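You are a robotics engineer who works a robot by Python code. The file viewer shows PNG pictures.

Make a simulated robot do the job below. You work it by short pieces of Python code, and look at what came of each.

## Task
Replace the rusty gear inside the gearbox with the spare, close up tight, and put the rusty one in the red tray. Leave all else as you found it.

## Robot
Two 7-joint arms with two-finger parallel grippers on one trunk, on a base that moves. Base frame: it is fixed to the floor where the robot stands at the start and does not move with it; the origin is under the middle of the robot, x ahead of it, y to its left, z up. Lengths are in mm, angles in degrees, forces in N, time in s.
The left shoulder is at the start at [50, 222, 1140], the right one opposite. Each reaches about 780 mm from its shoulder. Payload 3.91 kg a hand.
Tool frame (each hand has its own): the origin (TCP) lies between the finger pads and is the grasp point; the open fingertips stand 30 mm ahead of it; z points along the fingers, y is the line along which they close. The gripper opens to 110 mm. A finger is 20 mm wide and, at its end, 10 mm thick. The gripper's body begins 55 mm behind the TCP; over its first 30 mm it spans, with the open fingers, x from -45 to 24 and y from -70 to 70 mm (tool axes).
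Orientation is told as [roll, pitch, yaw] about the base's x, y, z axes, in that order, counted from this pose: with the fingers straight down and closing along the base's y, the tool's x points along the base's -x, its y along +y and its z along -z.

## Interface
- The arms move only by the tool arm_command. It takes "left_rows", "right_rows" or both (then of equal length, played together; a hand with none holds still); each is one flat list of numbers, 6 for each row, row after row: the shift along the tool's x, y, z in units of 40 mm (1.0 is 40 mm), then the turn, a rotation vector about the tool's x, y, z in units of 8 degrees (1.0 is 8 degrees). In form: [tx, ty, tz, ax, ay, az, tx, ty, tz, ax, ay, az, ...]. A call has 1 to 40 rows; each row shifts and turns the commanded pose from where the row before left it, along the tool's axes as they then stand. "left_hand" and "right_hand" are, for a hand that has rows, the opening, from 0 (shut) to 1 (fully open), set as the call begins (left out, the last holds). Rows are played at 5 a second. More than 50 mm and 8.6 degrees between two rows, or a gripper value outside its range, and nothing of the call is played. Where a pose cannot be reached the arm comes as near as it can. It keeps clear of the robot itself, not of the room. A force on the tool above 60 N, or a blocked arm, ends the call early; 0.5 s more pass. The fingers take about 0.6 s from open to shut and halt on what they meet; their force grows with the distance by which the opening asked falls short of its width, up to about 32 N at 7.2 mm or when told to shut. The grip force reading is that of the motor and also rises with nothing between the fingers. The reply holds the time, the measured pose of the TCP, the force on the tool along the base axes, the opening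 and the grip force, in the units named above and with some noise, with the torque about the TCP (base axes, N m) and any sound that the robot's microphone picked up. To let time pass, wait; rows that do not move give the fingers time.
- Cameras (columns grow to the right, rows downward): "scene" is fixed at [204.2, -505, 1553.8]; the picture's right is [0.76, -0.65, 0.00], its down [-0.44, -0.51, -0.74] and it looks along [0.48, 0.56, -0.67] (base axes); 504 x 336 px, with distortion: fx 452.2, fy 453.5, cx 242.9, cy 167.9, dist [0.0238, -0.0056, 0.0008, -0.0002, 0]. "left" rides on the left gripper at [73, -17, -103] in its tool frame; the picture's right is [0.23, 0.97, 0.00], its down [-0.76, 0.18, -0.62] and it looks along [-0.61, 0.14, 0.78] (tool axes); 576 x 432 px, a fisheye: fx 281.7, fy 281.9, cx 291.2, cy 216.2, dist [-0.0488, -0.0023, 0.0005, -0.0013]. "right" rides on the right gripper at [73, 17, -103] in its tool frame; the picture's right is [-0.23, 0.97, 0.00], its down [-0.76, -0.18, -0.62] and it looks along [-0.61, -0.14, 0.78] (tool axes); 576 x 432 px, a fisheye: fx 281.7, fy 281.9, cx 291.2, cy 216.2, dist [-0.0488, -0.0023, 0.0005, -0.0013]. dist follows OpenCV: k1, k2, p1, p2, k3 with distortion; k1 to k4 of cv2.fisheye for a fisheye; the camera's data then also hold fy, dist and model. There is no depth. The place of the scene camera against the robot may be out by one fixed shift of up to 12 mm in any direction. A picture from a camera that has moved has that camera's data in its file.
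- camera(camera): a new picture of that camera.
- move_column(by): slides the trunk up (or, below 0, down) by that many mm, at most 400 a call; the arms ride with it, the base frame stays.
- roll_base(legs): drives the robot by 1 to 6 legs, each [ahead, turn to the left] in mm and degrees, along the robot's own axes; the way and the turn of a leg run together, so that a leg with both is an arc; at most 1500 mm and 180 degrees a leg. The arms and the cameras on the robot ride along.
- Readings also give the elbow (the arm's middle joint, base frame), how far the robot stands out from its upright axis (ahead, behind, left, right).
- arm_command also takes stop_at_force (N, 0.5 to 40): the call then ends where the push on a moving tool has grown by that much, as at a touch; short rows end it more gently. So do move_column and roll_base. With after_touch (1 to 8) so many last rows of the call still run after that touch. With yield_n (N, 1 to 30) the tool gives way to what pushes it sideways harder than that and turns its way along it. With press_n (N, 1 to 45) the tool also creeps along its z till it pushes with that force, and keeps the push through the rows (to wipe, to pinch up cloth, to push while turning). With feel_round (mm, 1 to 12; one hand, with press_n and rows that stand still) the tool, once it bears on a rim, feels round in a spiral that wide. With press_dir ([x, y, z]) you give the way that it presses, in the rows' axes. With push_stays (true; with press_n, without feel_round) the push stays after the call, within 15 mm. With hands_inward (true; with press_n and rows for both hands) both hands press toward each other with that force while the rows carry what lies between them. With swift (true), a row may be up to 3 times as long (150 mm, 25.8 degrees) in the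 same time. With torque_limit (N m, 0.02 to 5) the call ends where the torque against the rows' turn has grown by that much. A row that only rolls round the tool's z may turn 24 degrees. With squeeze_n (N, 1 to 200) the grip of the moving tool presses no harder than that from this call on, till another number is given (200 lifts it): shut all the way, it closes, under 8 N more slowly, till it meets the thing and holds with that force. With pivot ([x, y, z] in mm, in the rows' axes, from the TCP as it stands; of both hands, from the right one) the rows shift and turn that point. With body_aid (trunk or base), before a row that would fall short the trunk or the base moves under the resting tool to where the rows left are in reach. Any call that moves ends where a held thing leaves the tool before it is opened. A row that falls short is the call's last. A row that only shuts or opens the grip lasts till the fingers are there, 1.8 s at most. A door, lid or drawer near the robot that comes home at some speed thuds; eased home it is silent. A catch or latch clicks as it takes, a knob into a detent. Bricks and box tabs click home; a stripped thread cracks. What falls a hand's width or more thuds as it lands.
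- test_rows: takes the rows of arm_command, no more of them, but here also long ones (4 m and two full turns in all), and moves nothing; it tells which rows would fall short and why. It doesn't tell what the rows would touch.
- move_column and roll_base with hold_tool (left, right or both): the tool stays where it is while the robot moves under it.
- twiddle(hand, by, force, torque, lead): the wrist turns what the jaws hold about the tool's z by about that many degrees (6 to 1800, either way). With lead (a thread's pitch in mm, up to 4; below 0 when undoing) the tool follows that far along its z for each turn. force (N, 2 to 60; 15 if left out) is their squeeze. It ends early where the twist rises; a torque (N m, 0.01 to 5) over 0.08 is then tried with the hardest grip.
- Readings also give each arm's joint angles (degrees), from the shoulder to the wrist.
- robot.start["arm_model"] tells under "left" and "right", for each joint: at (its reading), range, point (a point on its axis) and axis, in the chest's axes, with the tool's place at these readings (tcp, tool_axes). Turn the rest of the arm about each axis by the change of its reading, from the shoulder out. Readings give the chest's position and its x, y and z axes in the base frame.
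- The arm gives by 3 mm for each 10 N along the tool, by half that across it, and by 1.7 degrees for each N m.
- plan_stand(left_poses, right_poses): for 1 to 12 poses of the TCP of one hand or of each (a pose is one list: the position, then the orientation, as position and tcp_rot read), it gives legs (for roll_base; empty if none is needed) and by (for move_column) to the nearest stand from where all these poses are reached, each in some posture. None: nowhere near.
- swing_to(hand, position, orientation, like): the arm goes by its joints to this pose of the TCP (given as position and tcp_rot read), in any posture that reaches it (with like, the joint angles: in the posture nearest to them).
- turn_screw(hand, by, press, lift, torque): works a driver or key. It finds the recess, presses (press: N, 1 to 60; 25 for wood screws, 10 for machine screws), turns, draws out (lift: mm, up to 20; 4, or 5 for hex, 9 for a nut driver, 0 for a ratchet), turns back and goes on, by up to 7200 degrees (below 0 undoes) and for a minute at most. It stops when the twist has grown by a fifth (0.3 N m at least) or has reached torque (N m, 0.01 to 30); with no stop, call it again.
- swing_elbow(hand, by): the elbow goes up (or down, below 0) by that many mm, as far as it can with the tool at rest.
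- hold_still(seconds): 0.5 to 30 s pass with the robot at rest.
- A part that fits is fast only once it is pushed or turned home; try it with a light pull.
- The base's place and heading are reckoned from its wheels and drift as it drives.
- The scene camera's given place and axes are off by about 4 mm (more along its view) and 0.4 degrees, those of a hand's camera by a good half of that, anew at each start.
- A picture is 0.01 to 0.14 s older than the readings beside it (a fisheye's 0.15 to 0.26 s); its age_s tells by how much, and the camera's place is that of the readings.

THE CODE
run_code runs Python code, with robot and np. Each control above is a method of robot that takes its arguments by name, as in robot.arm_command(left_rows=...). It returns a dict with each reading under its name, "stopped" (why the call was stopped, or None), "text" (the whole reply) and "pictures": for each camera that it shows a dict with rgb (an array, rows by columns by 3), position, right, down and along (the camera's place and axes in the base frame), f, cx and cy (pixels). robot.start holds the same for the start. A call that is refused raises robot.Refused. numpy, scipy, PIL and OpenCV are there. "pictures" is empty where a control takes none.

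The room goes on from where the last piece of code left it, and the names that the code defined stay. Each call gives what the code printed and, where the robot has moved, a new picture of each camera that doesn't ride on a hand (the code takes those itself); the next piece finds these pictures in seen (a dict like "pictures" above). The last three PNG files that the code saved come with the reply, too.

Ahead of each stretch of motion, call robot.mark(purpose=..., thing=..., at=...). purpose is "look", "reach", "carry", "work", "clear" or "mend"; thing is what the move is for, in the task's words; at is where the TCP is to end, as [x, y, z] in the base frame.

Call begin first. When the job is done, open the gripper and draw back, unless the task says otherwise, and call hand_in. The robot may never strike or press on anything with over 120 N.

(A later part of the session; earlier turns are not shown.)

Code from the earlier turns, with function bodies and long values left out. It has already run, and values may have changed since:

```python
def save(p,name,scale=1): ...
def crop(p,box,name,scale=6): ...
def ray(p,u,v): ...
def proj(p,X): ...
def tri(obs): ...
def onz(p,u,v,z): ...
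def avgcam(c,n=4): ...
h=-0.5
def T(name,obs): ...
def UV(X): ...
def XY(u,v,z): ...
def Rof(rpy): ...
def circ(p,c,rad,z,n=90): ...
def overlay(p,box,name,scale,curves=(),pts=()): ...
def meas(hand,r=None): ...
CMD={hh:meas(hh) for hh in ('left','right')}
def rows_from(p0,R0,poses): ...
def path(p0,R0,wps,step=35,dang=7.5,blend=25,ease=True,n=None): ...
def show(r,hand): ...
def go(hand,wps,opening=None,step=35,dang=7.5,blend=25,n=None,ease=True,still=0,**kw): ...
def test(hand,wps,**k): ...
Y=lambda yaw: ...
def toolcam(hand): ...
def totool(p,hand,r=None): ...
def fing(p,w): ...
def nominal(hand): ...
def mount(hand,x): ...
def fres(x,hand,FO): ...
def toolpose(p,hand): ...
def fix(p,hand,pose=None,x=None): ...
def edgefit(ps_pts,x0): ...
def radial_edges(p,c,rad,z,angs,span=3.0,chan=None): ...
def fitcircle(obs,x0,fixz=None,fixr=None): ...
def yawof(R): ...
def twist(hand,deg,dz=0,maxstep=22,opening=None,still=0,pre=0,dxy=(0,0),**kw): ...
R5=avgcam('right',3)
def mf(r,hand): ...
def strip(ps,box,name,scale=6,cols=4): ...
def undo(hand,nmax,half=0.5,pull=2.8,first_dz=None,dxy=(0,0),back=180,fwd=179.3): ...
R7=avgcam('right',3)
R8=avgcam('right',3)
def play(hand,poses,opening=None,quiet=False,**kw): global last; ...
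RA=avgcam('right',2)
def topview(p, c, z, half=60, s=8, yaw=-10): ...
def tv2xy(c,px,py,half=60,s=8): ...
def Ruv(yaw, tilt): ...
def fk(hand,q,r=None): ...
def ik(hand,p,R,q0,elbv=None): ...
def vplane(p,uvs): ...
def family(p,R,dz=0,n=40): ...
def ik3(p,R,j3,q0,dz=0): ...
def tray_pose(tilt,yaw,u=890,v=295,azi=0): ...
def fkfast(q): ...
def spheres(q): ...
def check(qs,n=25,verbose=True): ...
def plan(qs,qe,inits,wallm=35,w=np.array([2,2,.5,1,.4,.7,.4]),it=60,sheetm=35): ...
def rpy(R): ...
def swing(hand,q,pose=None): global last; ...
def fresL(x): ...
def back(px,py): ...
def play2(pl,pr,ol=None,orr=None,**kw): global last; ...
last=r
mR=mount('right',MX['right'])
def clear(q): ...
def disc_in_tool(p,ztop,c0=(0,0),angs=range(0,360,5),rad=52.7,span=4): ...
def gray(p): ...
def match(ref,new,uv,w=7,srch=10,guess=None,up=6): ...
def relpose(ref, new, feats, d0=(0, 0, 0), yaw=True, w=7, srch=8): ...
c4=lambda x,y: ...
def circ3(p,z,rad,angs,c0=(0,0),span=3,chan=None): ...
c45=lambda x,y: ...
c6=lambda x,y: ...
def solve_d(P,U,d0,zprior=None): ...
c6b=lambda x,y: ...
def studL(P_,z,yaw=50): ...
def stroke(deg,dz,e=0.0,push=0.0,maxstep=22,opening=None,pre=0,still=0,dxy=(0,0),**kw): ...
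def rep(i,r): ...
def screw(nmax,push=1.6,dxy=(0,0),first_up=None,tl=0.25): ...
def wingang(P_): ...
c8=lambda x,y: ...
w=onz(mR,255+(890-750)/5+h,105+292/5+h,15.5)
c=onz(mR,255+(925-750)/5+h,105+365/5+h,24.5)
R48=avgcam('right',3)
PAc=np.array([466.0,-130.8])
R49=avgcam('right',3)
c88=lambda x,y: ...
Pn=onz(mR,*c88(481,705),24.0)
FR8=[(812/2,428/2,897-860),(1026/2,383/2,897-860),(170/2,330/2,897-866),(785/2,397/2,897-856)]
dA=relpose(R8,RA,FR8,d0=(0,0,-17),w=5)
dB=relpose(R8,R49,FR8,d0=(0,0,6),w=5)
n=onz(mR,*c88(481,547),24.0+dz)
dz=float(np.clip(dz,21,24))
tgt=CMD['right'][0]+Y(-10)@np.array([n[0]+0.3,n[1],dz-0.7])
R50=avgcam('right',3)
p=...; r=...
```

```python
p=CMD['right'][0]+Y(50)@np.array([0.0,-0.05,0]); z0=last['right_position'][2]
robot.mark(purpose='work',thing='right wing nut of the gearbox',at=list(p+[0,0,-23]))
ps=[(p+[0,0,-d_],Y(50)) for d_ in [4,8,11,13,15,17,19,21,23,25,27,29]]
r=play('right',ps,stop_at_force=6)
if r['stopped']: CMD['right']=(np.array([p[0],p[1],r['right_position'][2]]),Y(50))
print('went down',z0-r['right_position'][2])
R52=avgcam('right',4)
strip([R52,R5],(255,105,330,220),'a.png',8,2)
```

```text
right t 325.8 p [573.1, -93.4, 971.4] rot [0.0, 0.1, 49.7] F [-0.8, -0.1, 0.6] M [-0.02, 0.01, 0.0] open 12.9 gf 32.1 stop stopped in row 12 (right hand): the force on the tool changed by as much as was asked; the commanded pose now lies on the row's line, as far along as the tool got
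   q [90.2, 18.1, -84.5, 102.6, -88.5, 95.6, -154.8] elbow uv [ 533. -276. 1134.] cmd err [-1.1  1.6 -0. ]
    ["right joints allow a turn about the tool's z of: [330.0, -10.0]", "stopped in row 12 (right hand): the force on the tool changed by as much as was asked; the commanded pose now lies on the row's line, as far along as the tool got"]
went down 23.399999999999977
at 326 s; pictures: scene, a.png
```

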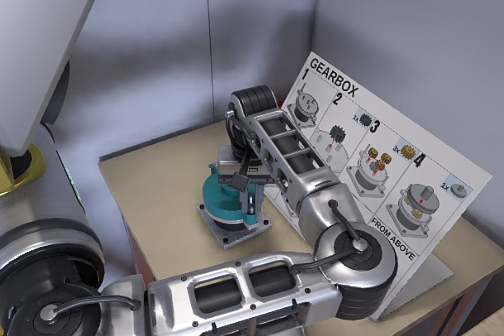

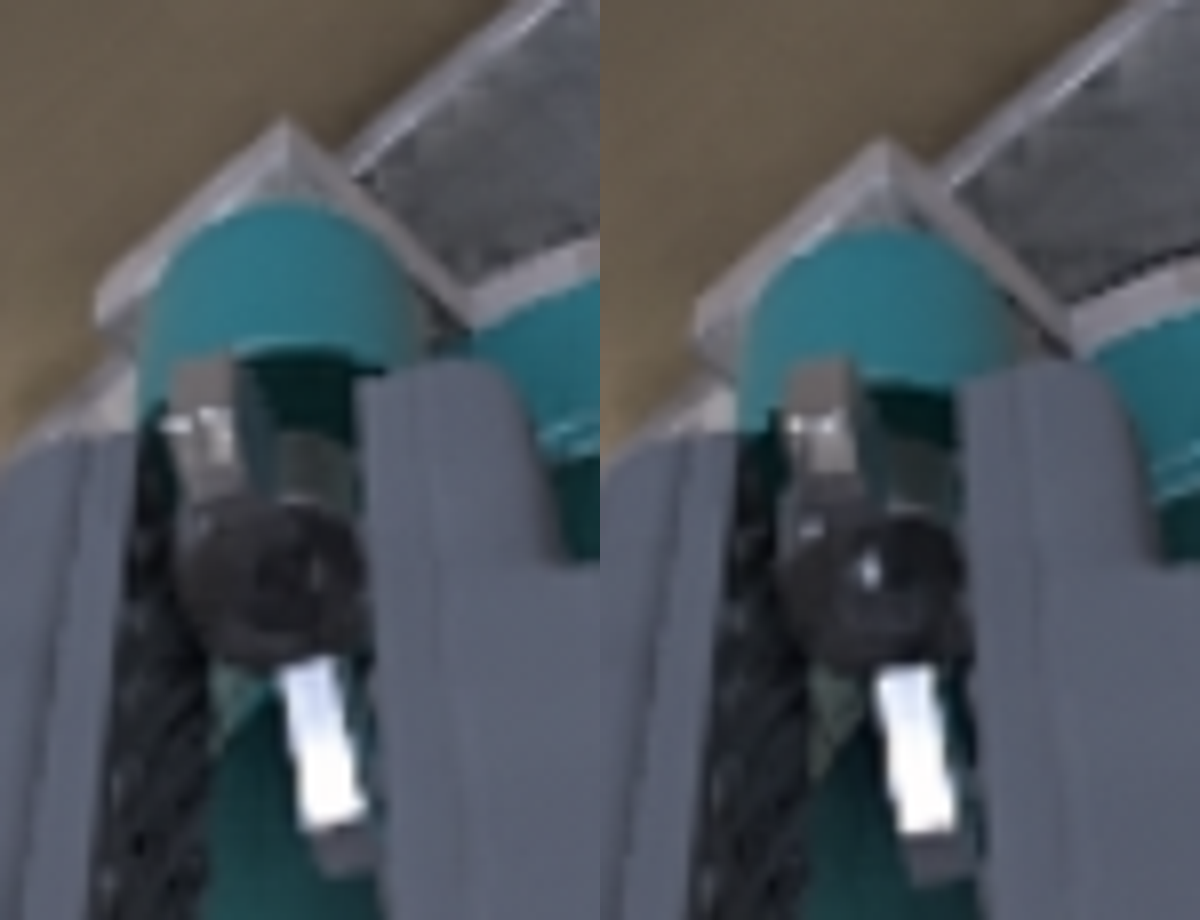

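```python
LOG2=[]
r=stroke(-180,-0.5,e=-0.3,push=1.8,maxstep=16,still=2,torque_limit=0.25); rep('first',r)
LOG2.append(robot.camera(camera='right')['pictures']['right'])
if not r['stopped']:
    r=screw(3,dxy=tuple(0.3*Y(50)[:2,0]),first_up=1.9)
strip(LOG2[-4:],(255,105,330,220),'a.png',5,4)
```

```text
first 328.8 cmd [574.62 -94.57 969.1 ] [573.0, -94.4, 970.9] [-0.2, -0.4, -130.0] F [-2.51, -3.93, 3.8] M [-0.06, 0.02, 0.02] open 12.9 None []
0 335.3 cmd [574.43 -94.8  968.9 ] [572.3, -95.3, 971.1] [-0.1, -0.4, -130.4] F [-5.19, -5.58, 3.24] M [-0.15, 0.15, -0.02] open 12.7 None []
1 342.1 cmd [574.43 -94.8  968.4 ] [571.8, -95.6, 968.2] [0.1, -0.2, -130.0] F [-2.95, -4.55, 3.04] M [-0.17, 0.14, 0.02] open 12.9 None []
2 348.6 cmd [574.43 -94.8  967.9 ] [573.1, -94.3, 968.6] [-0.1, -0.3, -130.5] F [-4.15, -2.73, 4.73] M [-0.02, 0.08, -0.03] open 12.1 None []
at 349 s; pictures: scene, a.png
```

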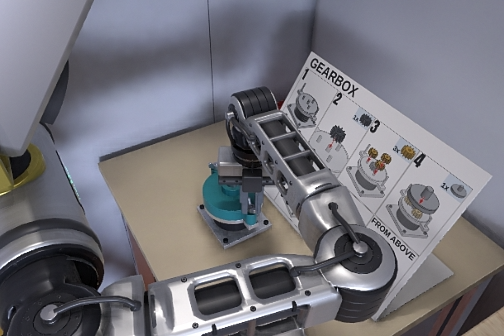

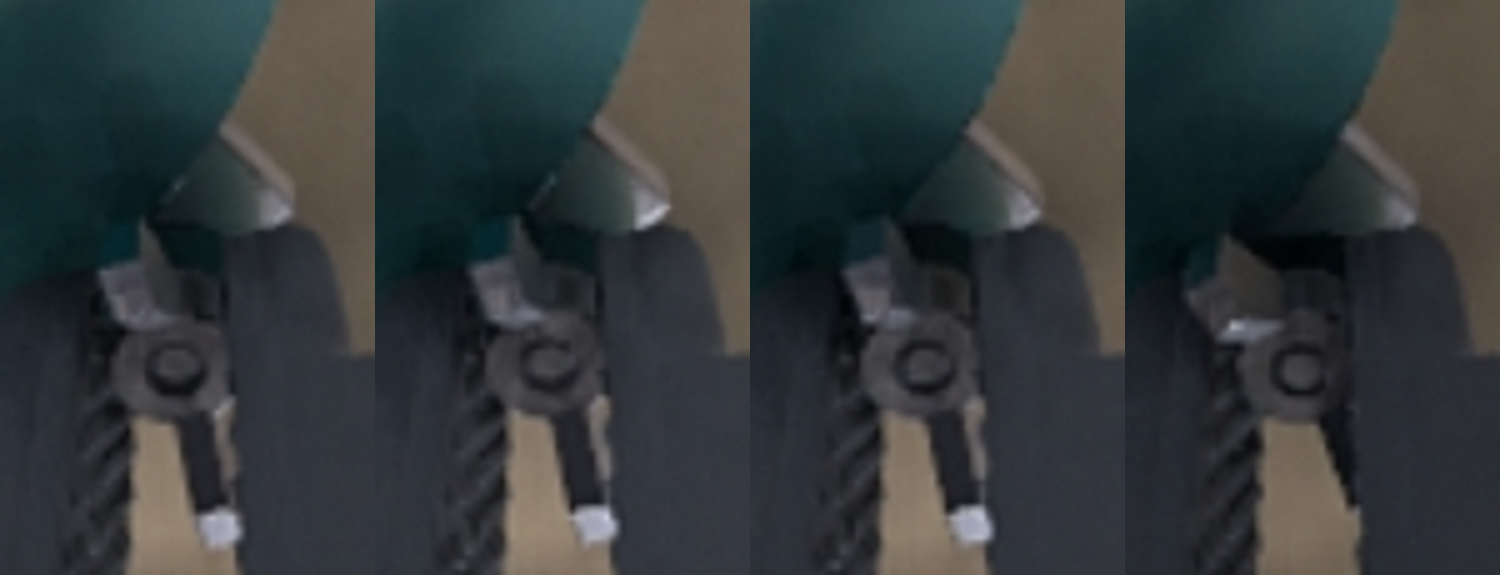

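```python
w=onz(mR,255+85/5+h,105+298/5+h,15.5); c=onz(mR,255+175/5+h,105+368/5+h,24.5); lag=-np.degrees(np.arctan2((w-c)[1],(w-c)[0])); print('lag',lag)
def screw(nmax,push=1.6,dxy=(0,0),first_up=None,tl=0.25,first_back=179.7):
    for i in range(nmax):
        r=stroke(first_back if i==0 else 179.7,push if (first_up is None or i) else first_up,opening=42,pre=2,dxy=dxy if i==0 else (0,0))
        if r['stopped']: rep('back',r); return r
        r=stroke(-179.7,-0.5,push=push,opening=0,pre=3,still=2,torque_limit=tl); rep(i,r); LOG2.append(robot.camera(camera='right')['pictures']['right'])
        if r['stopped']: return r
    return r
r=stroke(-lag,0,maxstep=12,torque_limit=0.25); rep('finish',r)
if not r['stopped']:
    r=screw(7,dxy=(-0.45,-0.4),first_up=1.9,first_back=179.7+lag)
strip(LOG2[-5:],(255,105,330,220),'a.png',4,5)
```

```text
lag 19.484312687181223
finish 349.7 cmd [574.43 -94.8  967.9 ] [573.0, -94.2, 968.5] [0.0, -0.2, -150.1] F [-3.0, -3.2, 5.7] M [-0.08, 0.17, 0.05] open 12.1 None []
0 356.8 cmd [573.98 -95.2  967.7 ] [573.4, -95.3, 968.5] [0.0, -0.5, -130.1] F [-3.13, -4.02, 5.46] M [-0.13, 0.13, 0.04] open 12.9 None []
1 363.6 cmd [573.98 -95.2  967.2 ] [572.1, -94.7, 969.1] [0.1, -0.3, -130.5] F [-3.57, -3.66, 5.67] M [-0.05, 0.06, 0.01] open 12.7 None []
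2 370.5 cmd [573.98 -95.2  966.7 ] [573.8, -94.7, 968.5] [-0.2, 0.0, -130.5] F [-2.44, -2.6, 5.21] M [0.01, 0.1, 0.02] open 12.7 None []
3 377.8 cmd [573.98 -95.2  966.2 ] [572.3, -92.8, 968.5] [0.0, -0.3, -130.0] F [0.75, -0.77, 4.83] M [-0.05, -0.02, 0.13] open 12.2 None []
4 383.4 cmd [573.98 -95.2  968.9 ] [572.7, -93.1, 968.9] [0.0, -0.2, 18.0] F [0.2, 1.1, 0.2] M [0.09, 0.03, -0.19] open 12.2 stopped in row 6 (right hand): the torque grew by the amount asked; the commanded pose is now the measured one []
at 383 s; pictures: scene, a.png
```

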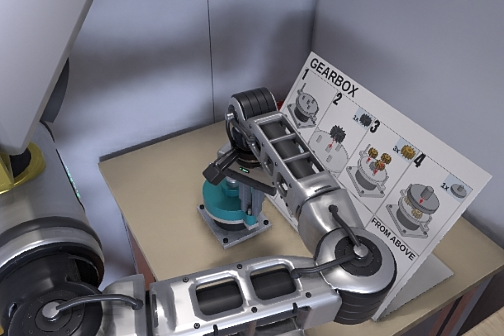

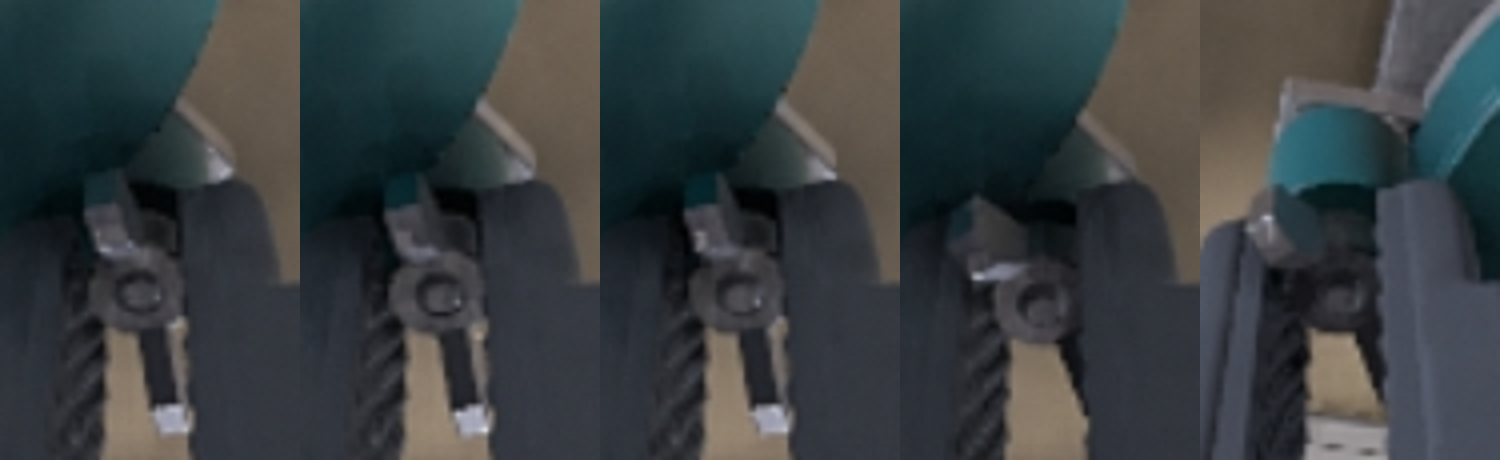

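```python
Ra=avgcam('right',2); ya=last['right_tcp_rot'][2]
r=stroke(-36,0,maxstep=3.5,still=2,torque_limit=0.72); rep('snug',r)
Rb=avgcam('right',2); yb=last['right_tcp_rot'][2]
strip([Ra,Rb],(245,105,340,220),'a.png',8,2)
```

```text
snug 388.3 cmd [573.98 -95.2  968.9 ] [572.3, -93.2, 968.9] [-0.4, -0.3, -16.5] F [-2.63, -2.86, 0.18] M [-0.12, 0.06, 0.39] open 12.4 None []
at 388 s; pictures: scene, a.png
```

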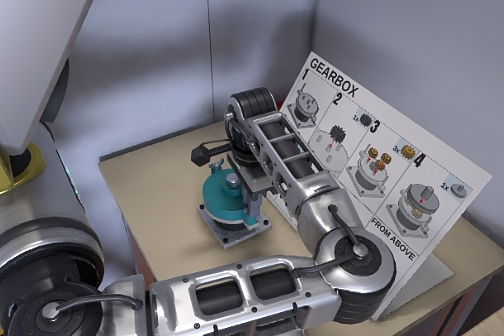

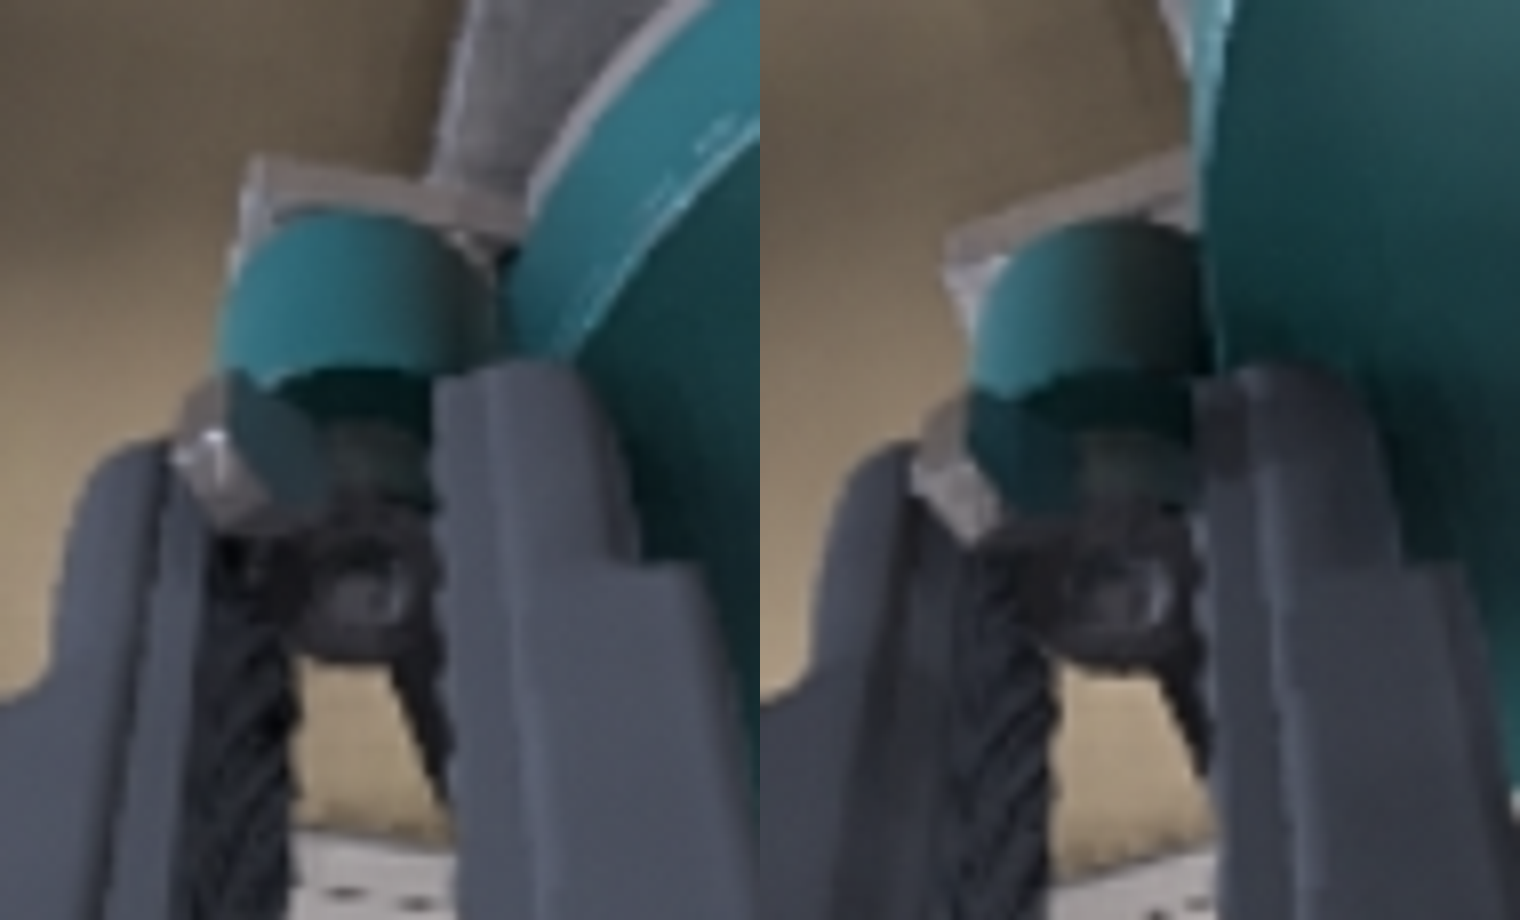

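```python
r=stroke(-16,0,maxstep=3.0,still=3,torque_limit=0.3); rep('snug',r)
Rc=avgcam('right',2)
strip([Rb,Rc],(245,105,340,220),'a.png',8,2)
```

```text
snug 391.4 cmd [573.98 -95.2  968.9 ] [572.2, -93.3, 968.9] [-0.4, -0.2, -28.8] F [-0.4, -0.4, 0.7] M [-0.04, 0.16, 0.28] open 12.5 stopped in row 6 (right hand): the torque grew by the amount asked; the commanded pose is now the measured one []
at 391 s; pictures: scene, a.png
```

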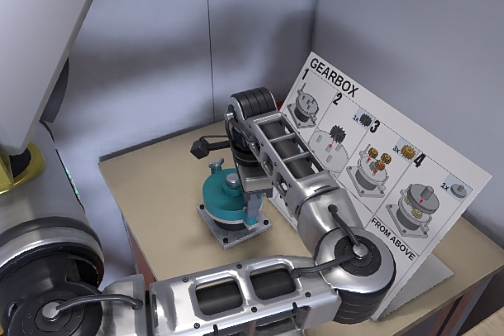

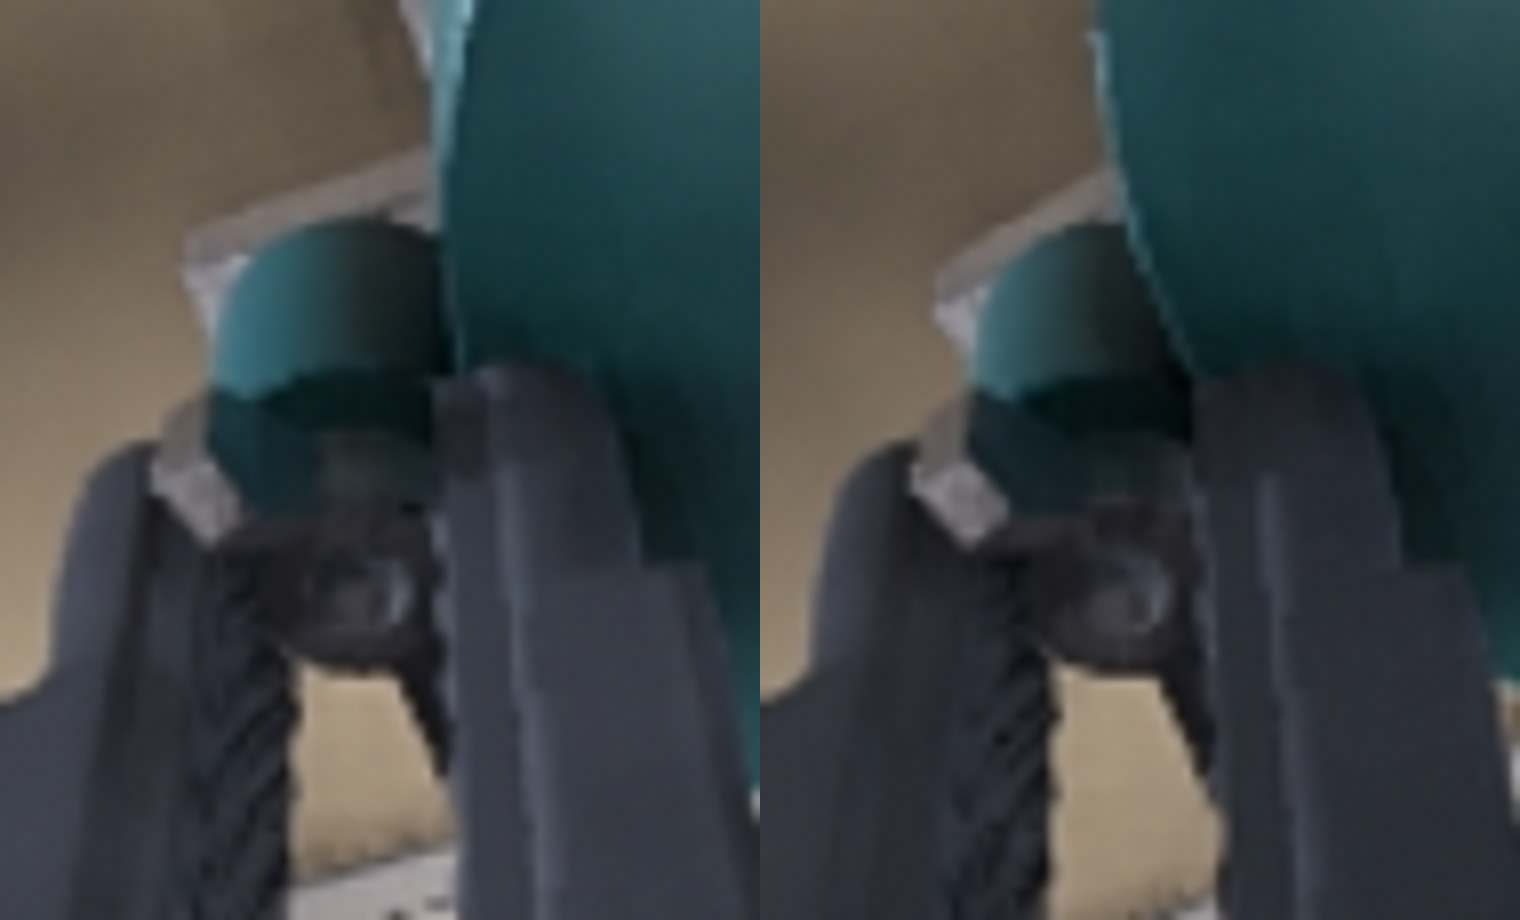

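```python
CMD['right']=(np.array(last['right_position']),Rof(last['right_tcp_rot']))
p,R=CMD['right']; end=XY(505,-60,1075)
robot.mark(purpose='clear',thing='right wing nut of the gearbox',at=list(end))
r=play('right',[CMD['right']],opening=36,quiet=True)
r=go('right',[(p+[0,0,40],None)],n=3,quiet=True)
R53=avgcam('right',3)
r=go('right',[(p+[0,0,70],Y(-24)),(end,Y(-10))],blend=25,opening=110)
R54=avgcam('right',4); S9=avgcam('scene',5)
save(R54,'right.png',2); crop(R53,(200,60,400,220),'a.png',6); crop(S9,(90,40,504,336),'b.png',3.5)
```

```text
right t 394.6 p [487.6, -148.3, 1075.6] rot [0.2, -0.5, -10.4] F [-0.4, -0.4, -0.5] M [0.03, -0.04, 0.0] open 110.1 gf 0.0 stop None
   q [102.3, 31.6, -74.8, 121.5, -69.8, 102.2, -85.7] elbow uv [ 504. -341. 1197.] cmd err [ 0.7 -1.5  0.6]
    ["right joints allow a turn about the tool's z of: [310.0, -90.0]"]
at 395 s; pictures: scene, right.png, a.png, b.png
```

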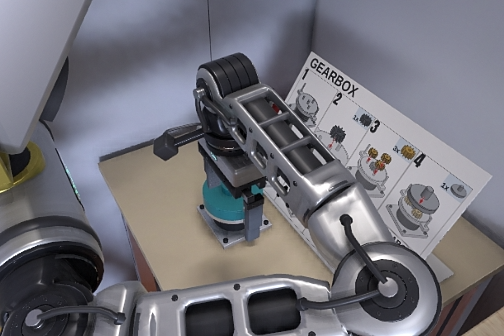

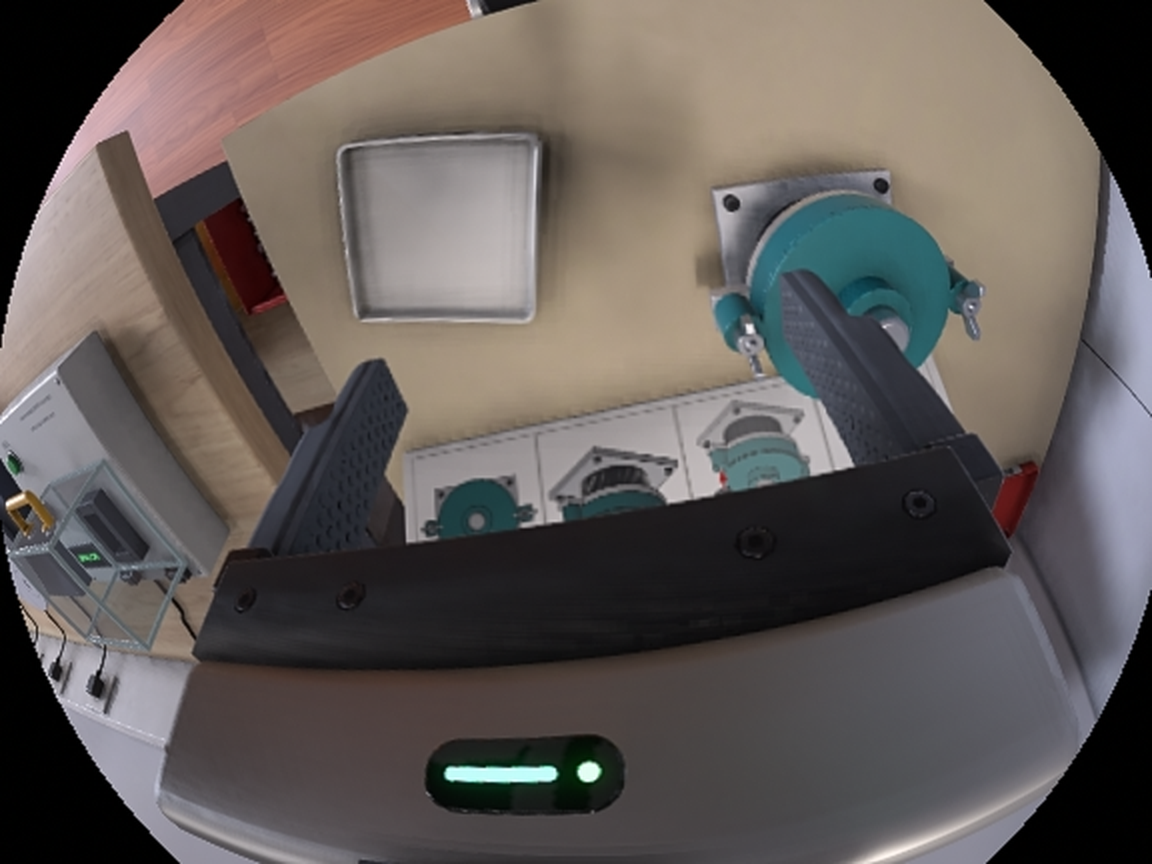

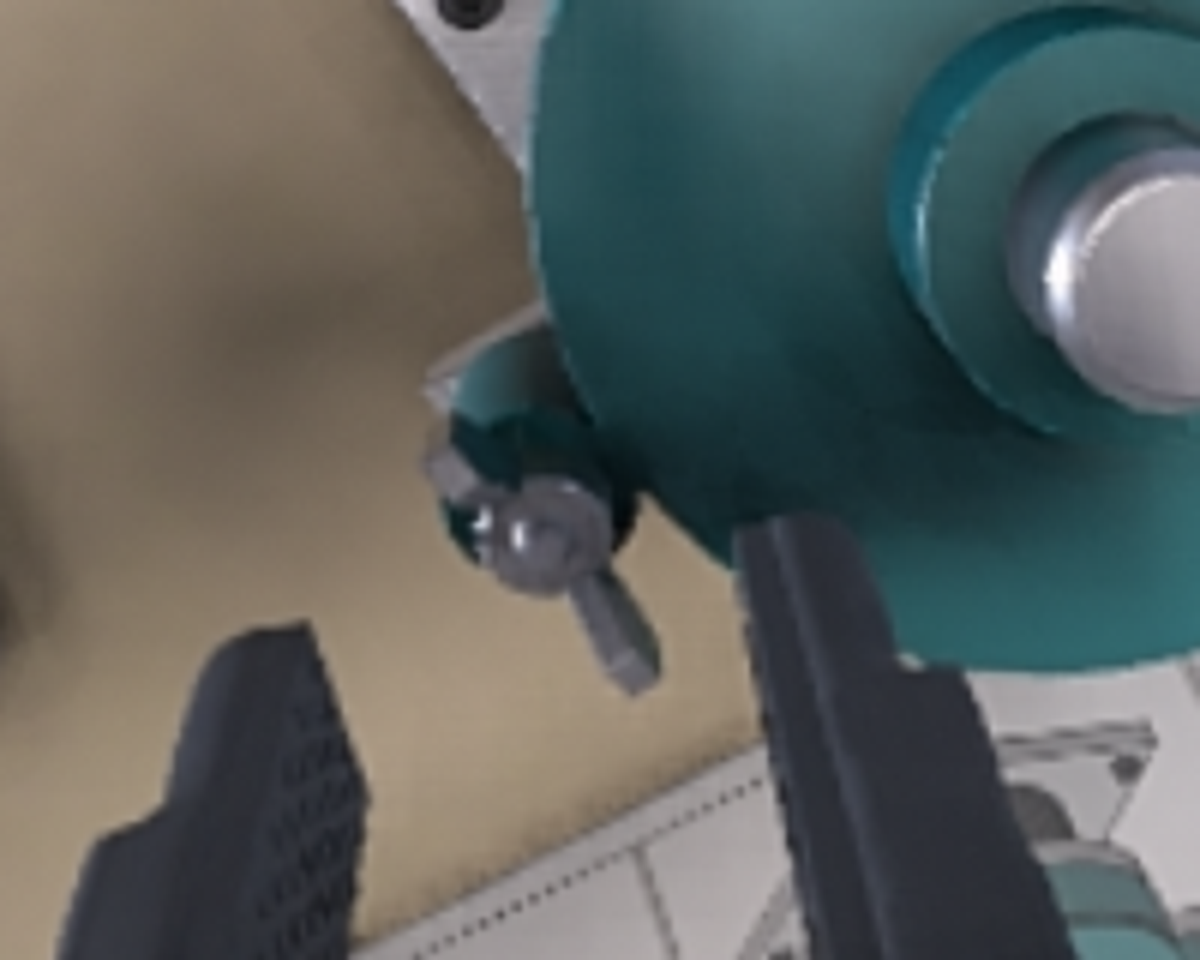

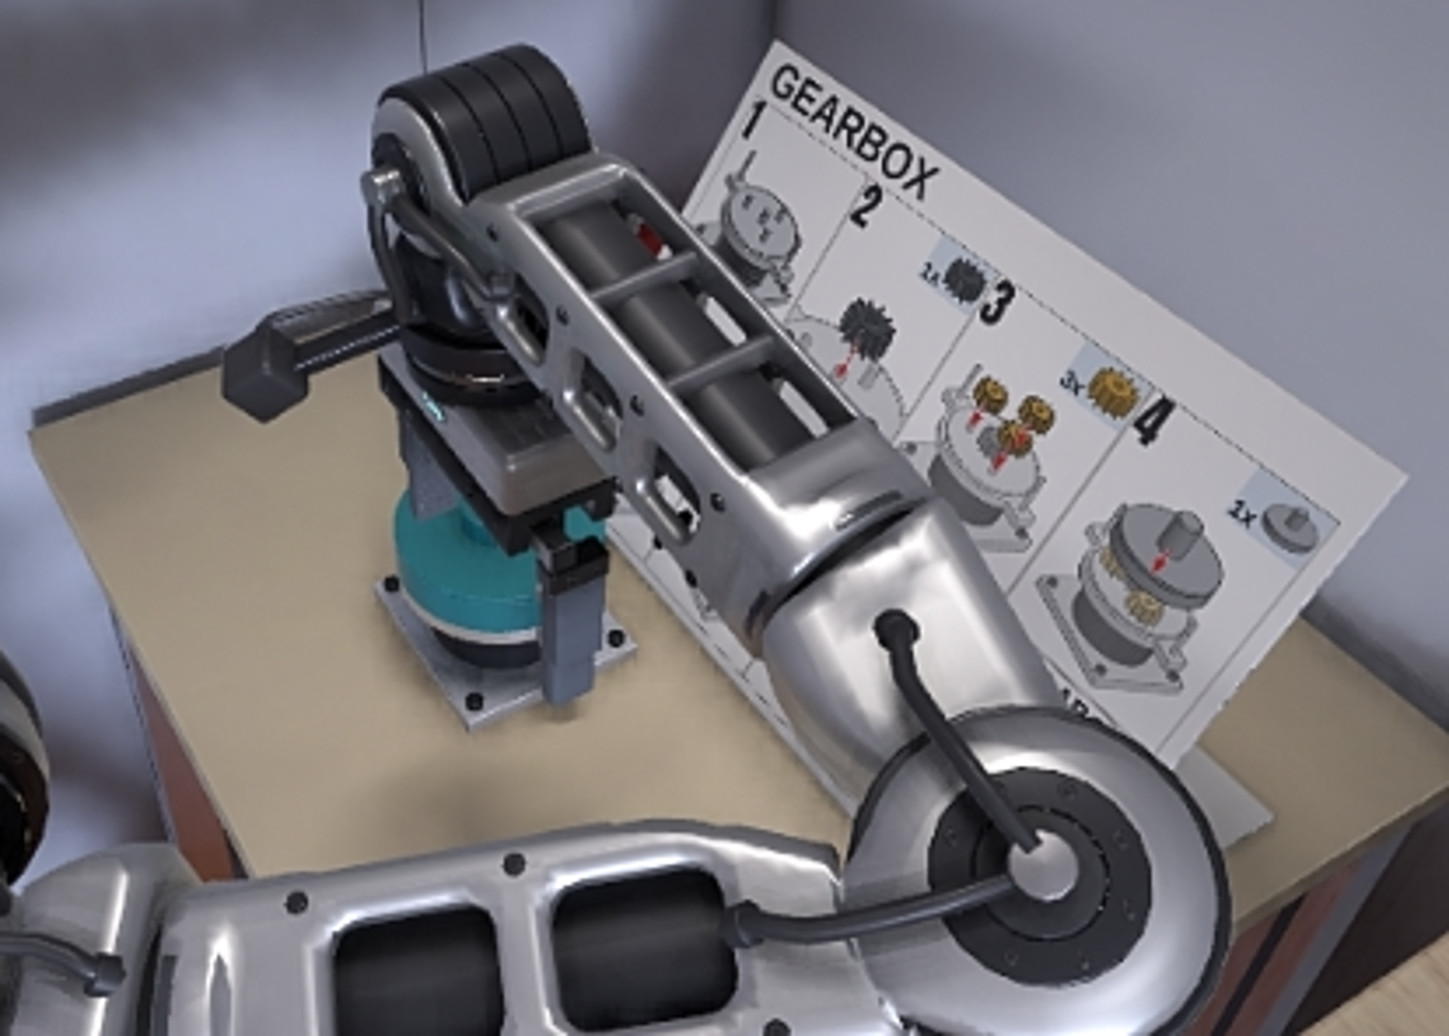

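Request:
hand_in()

```text
Handed in.
```

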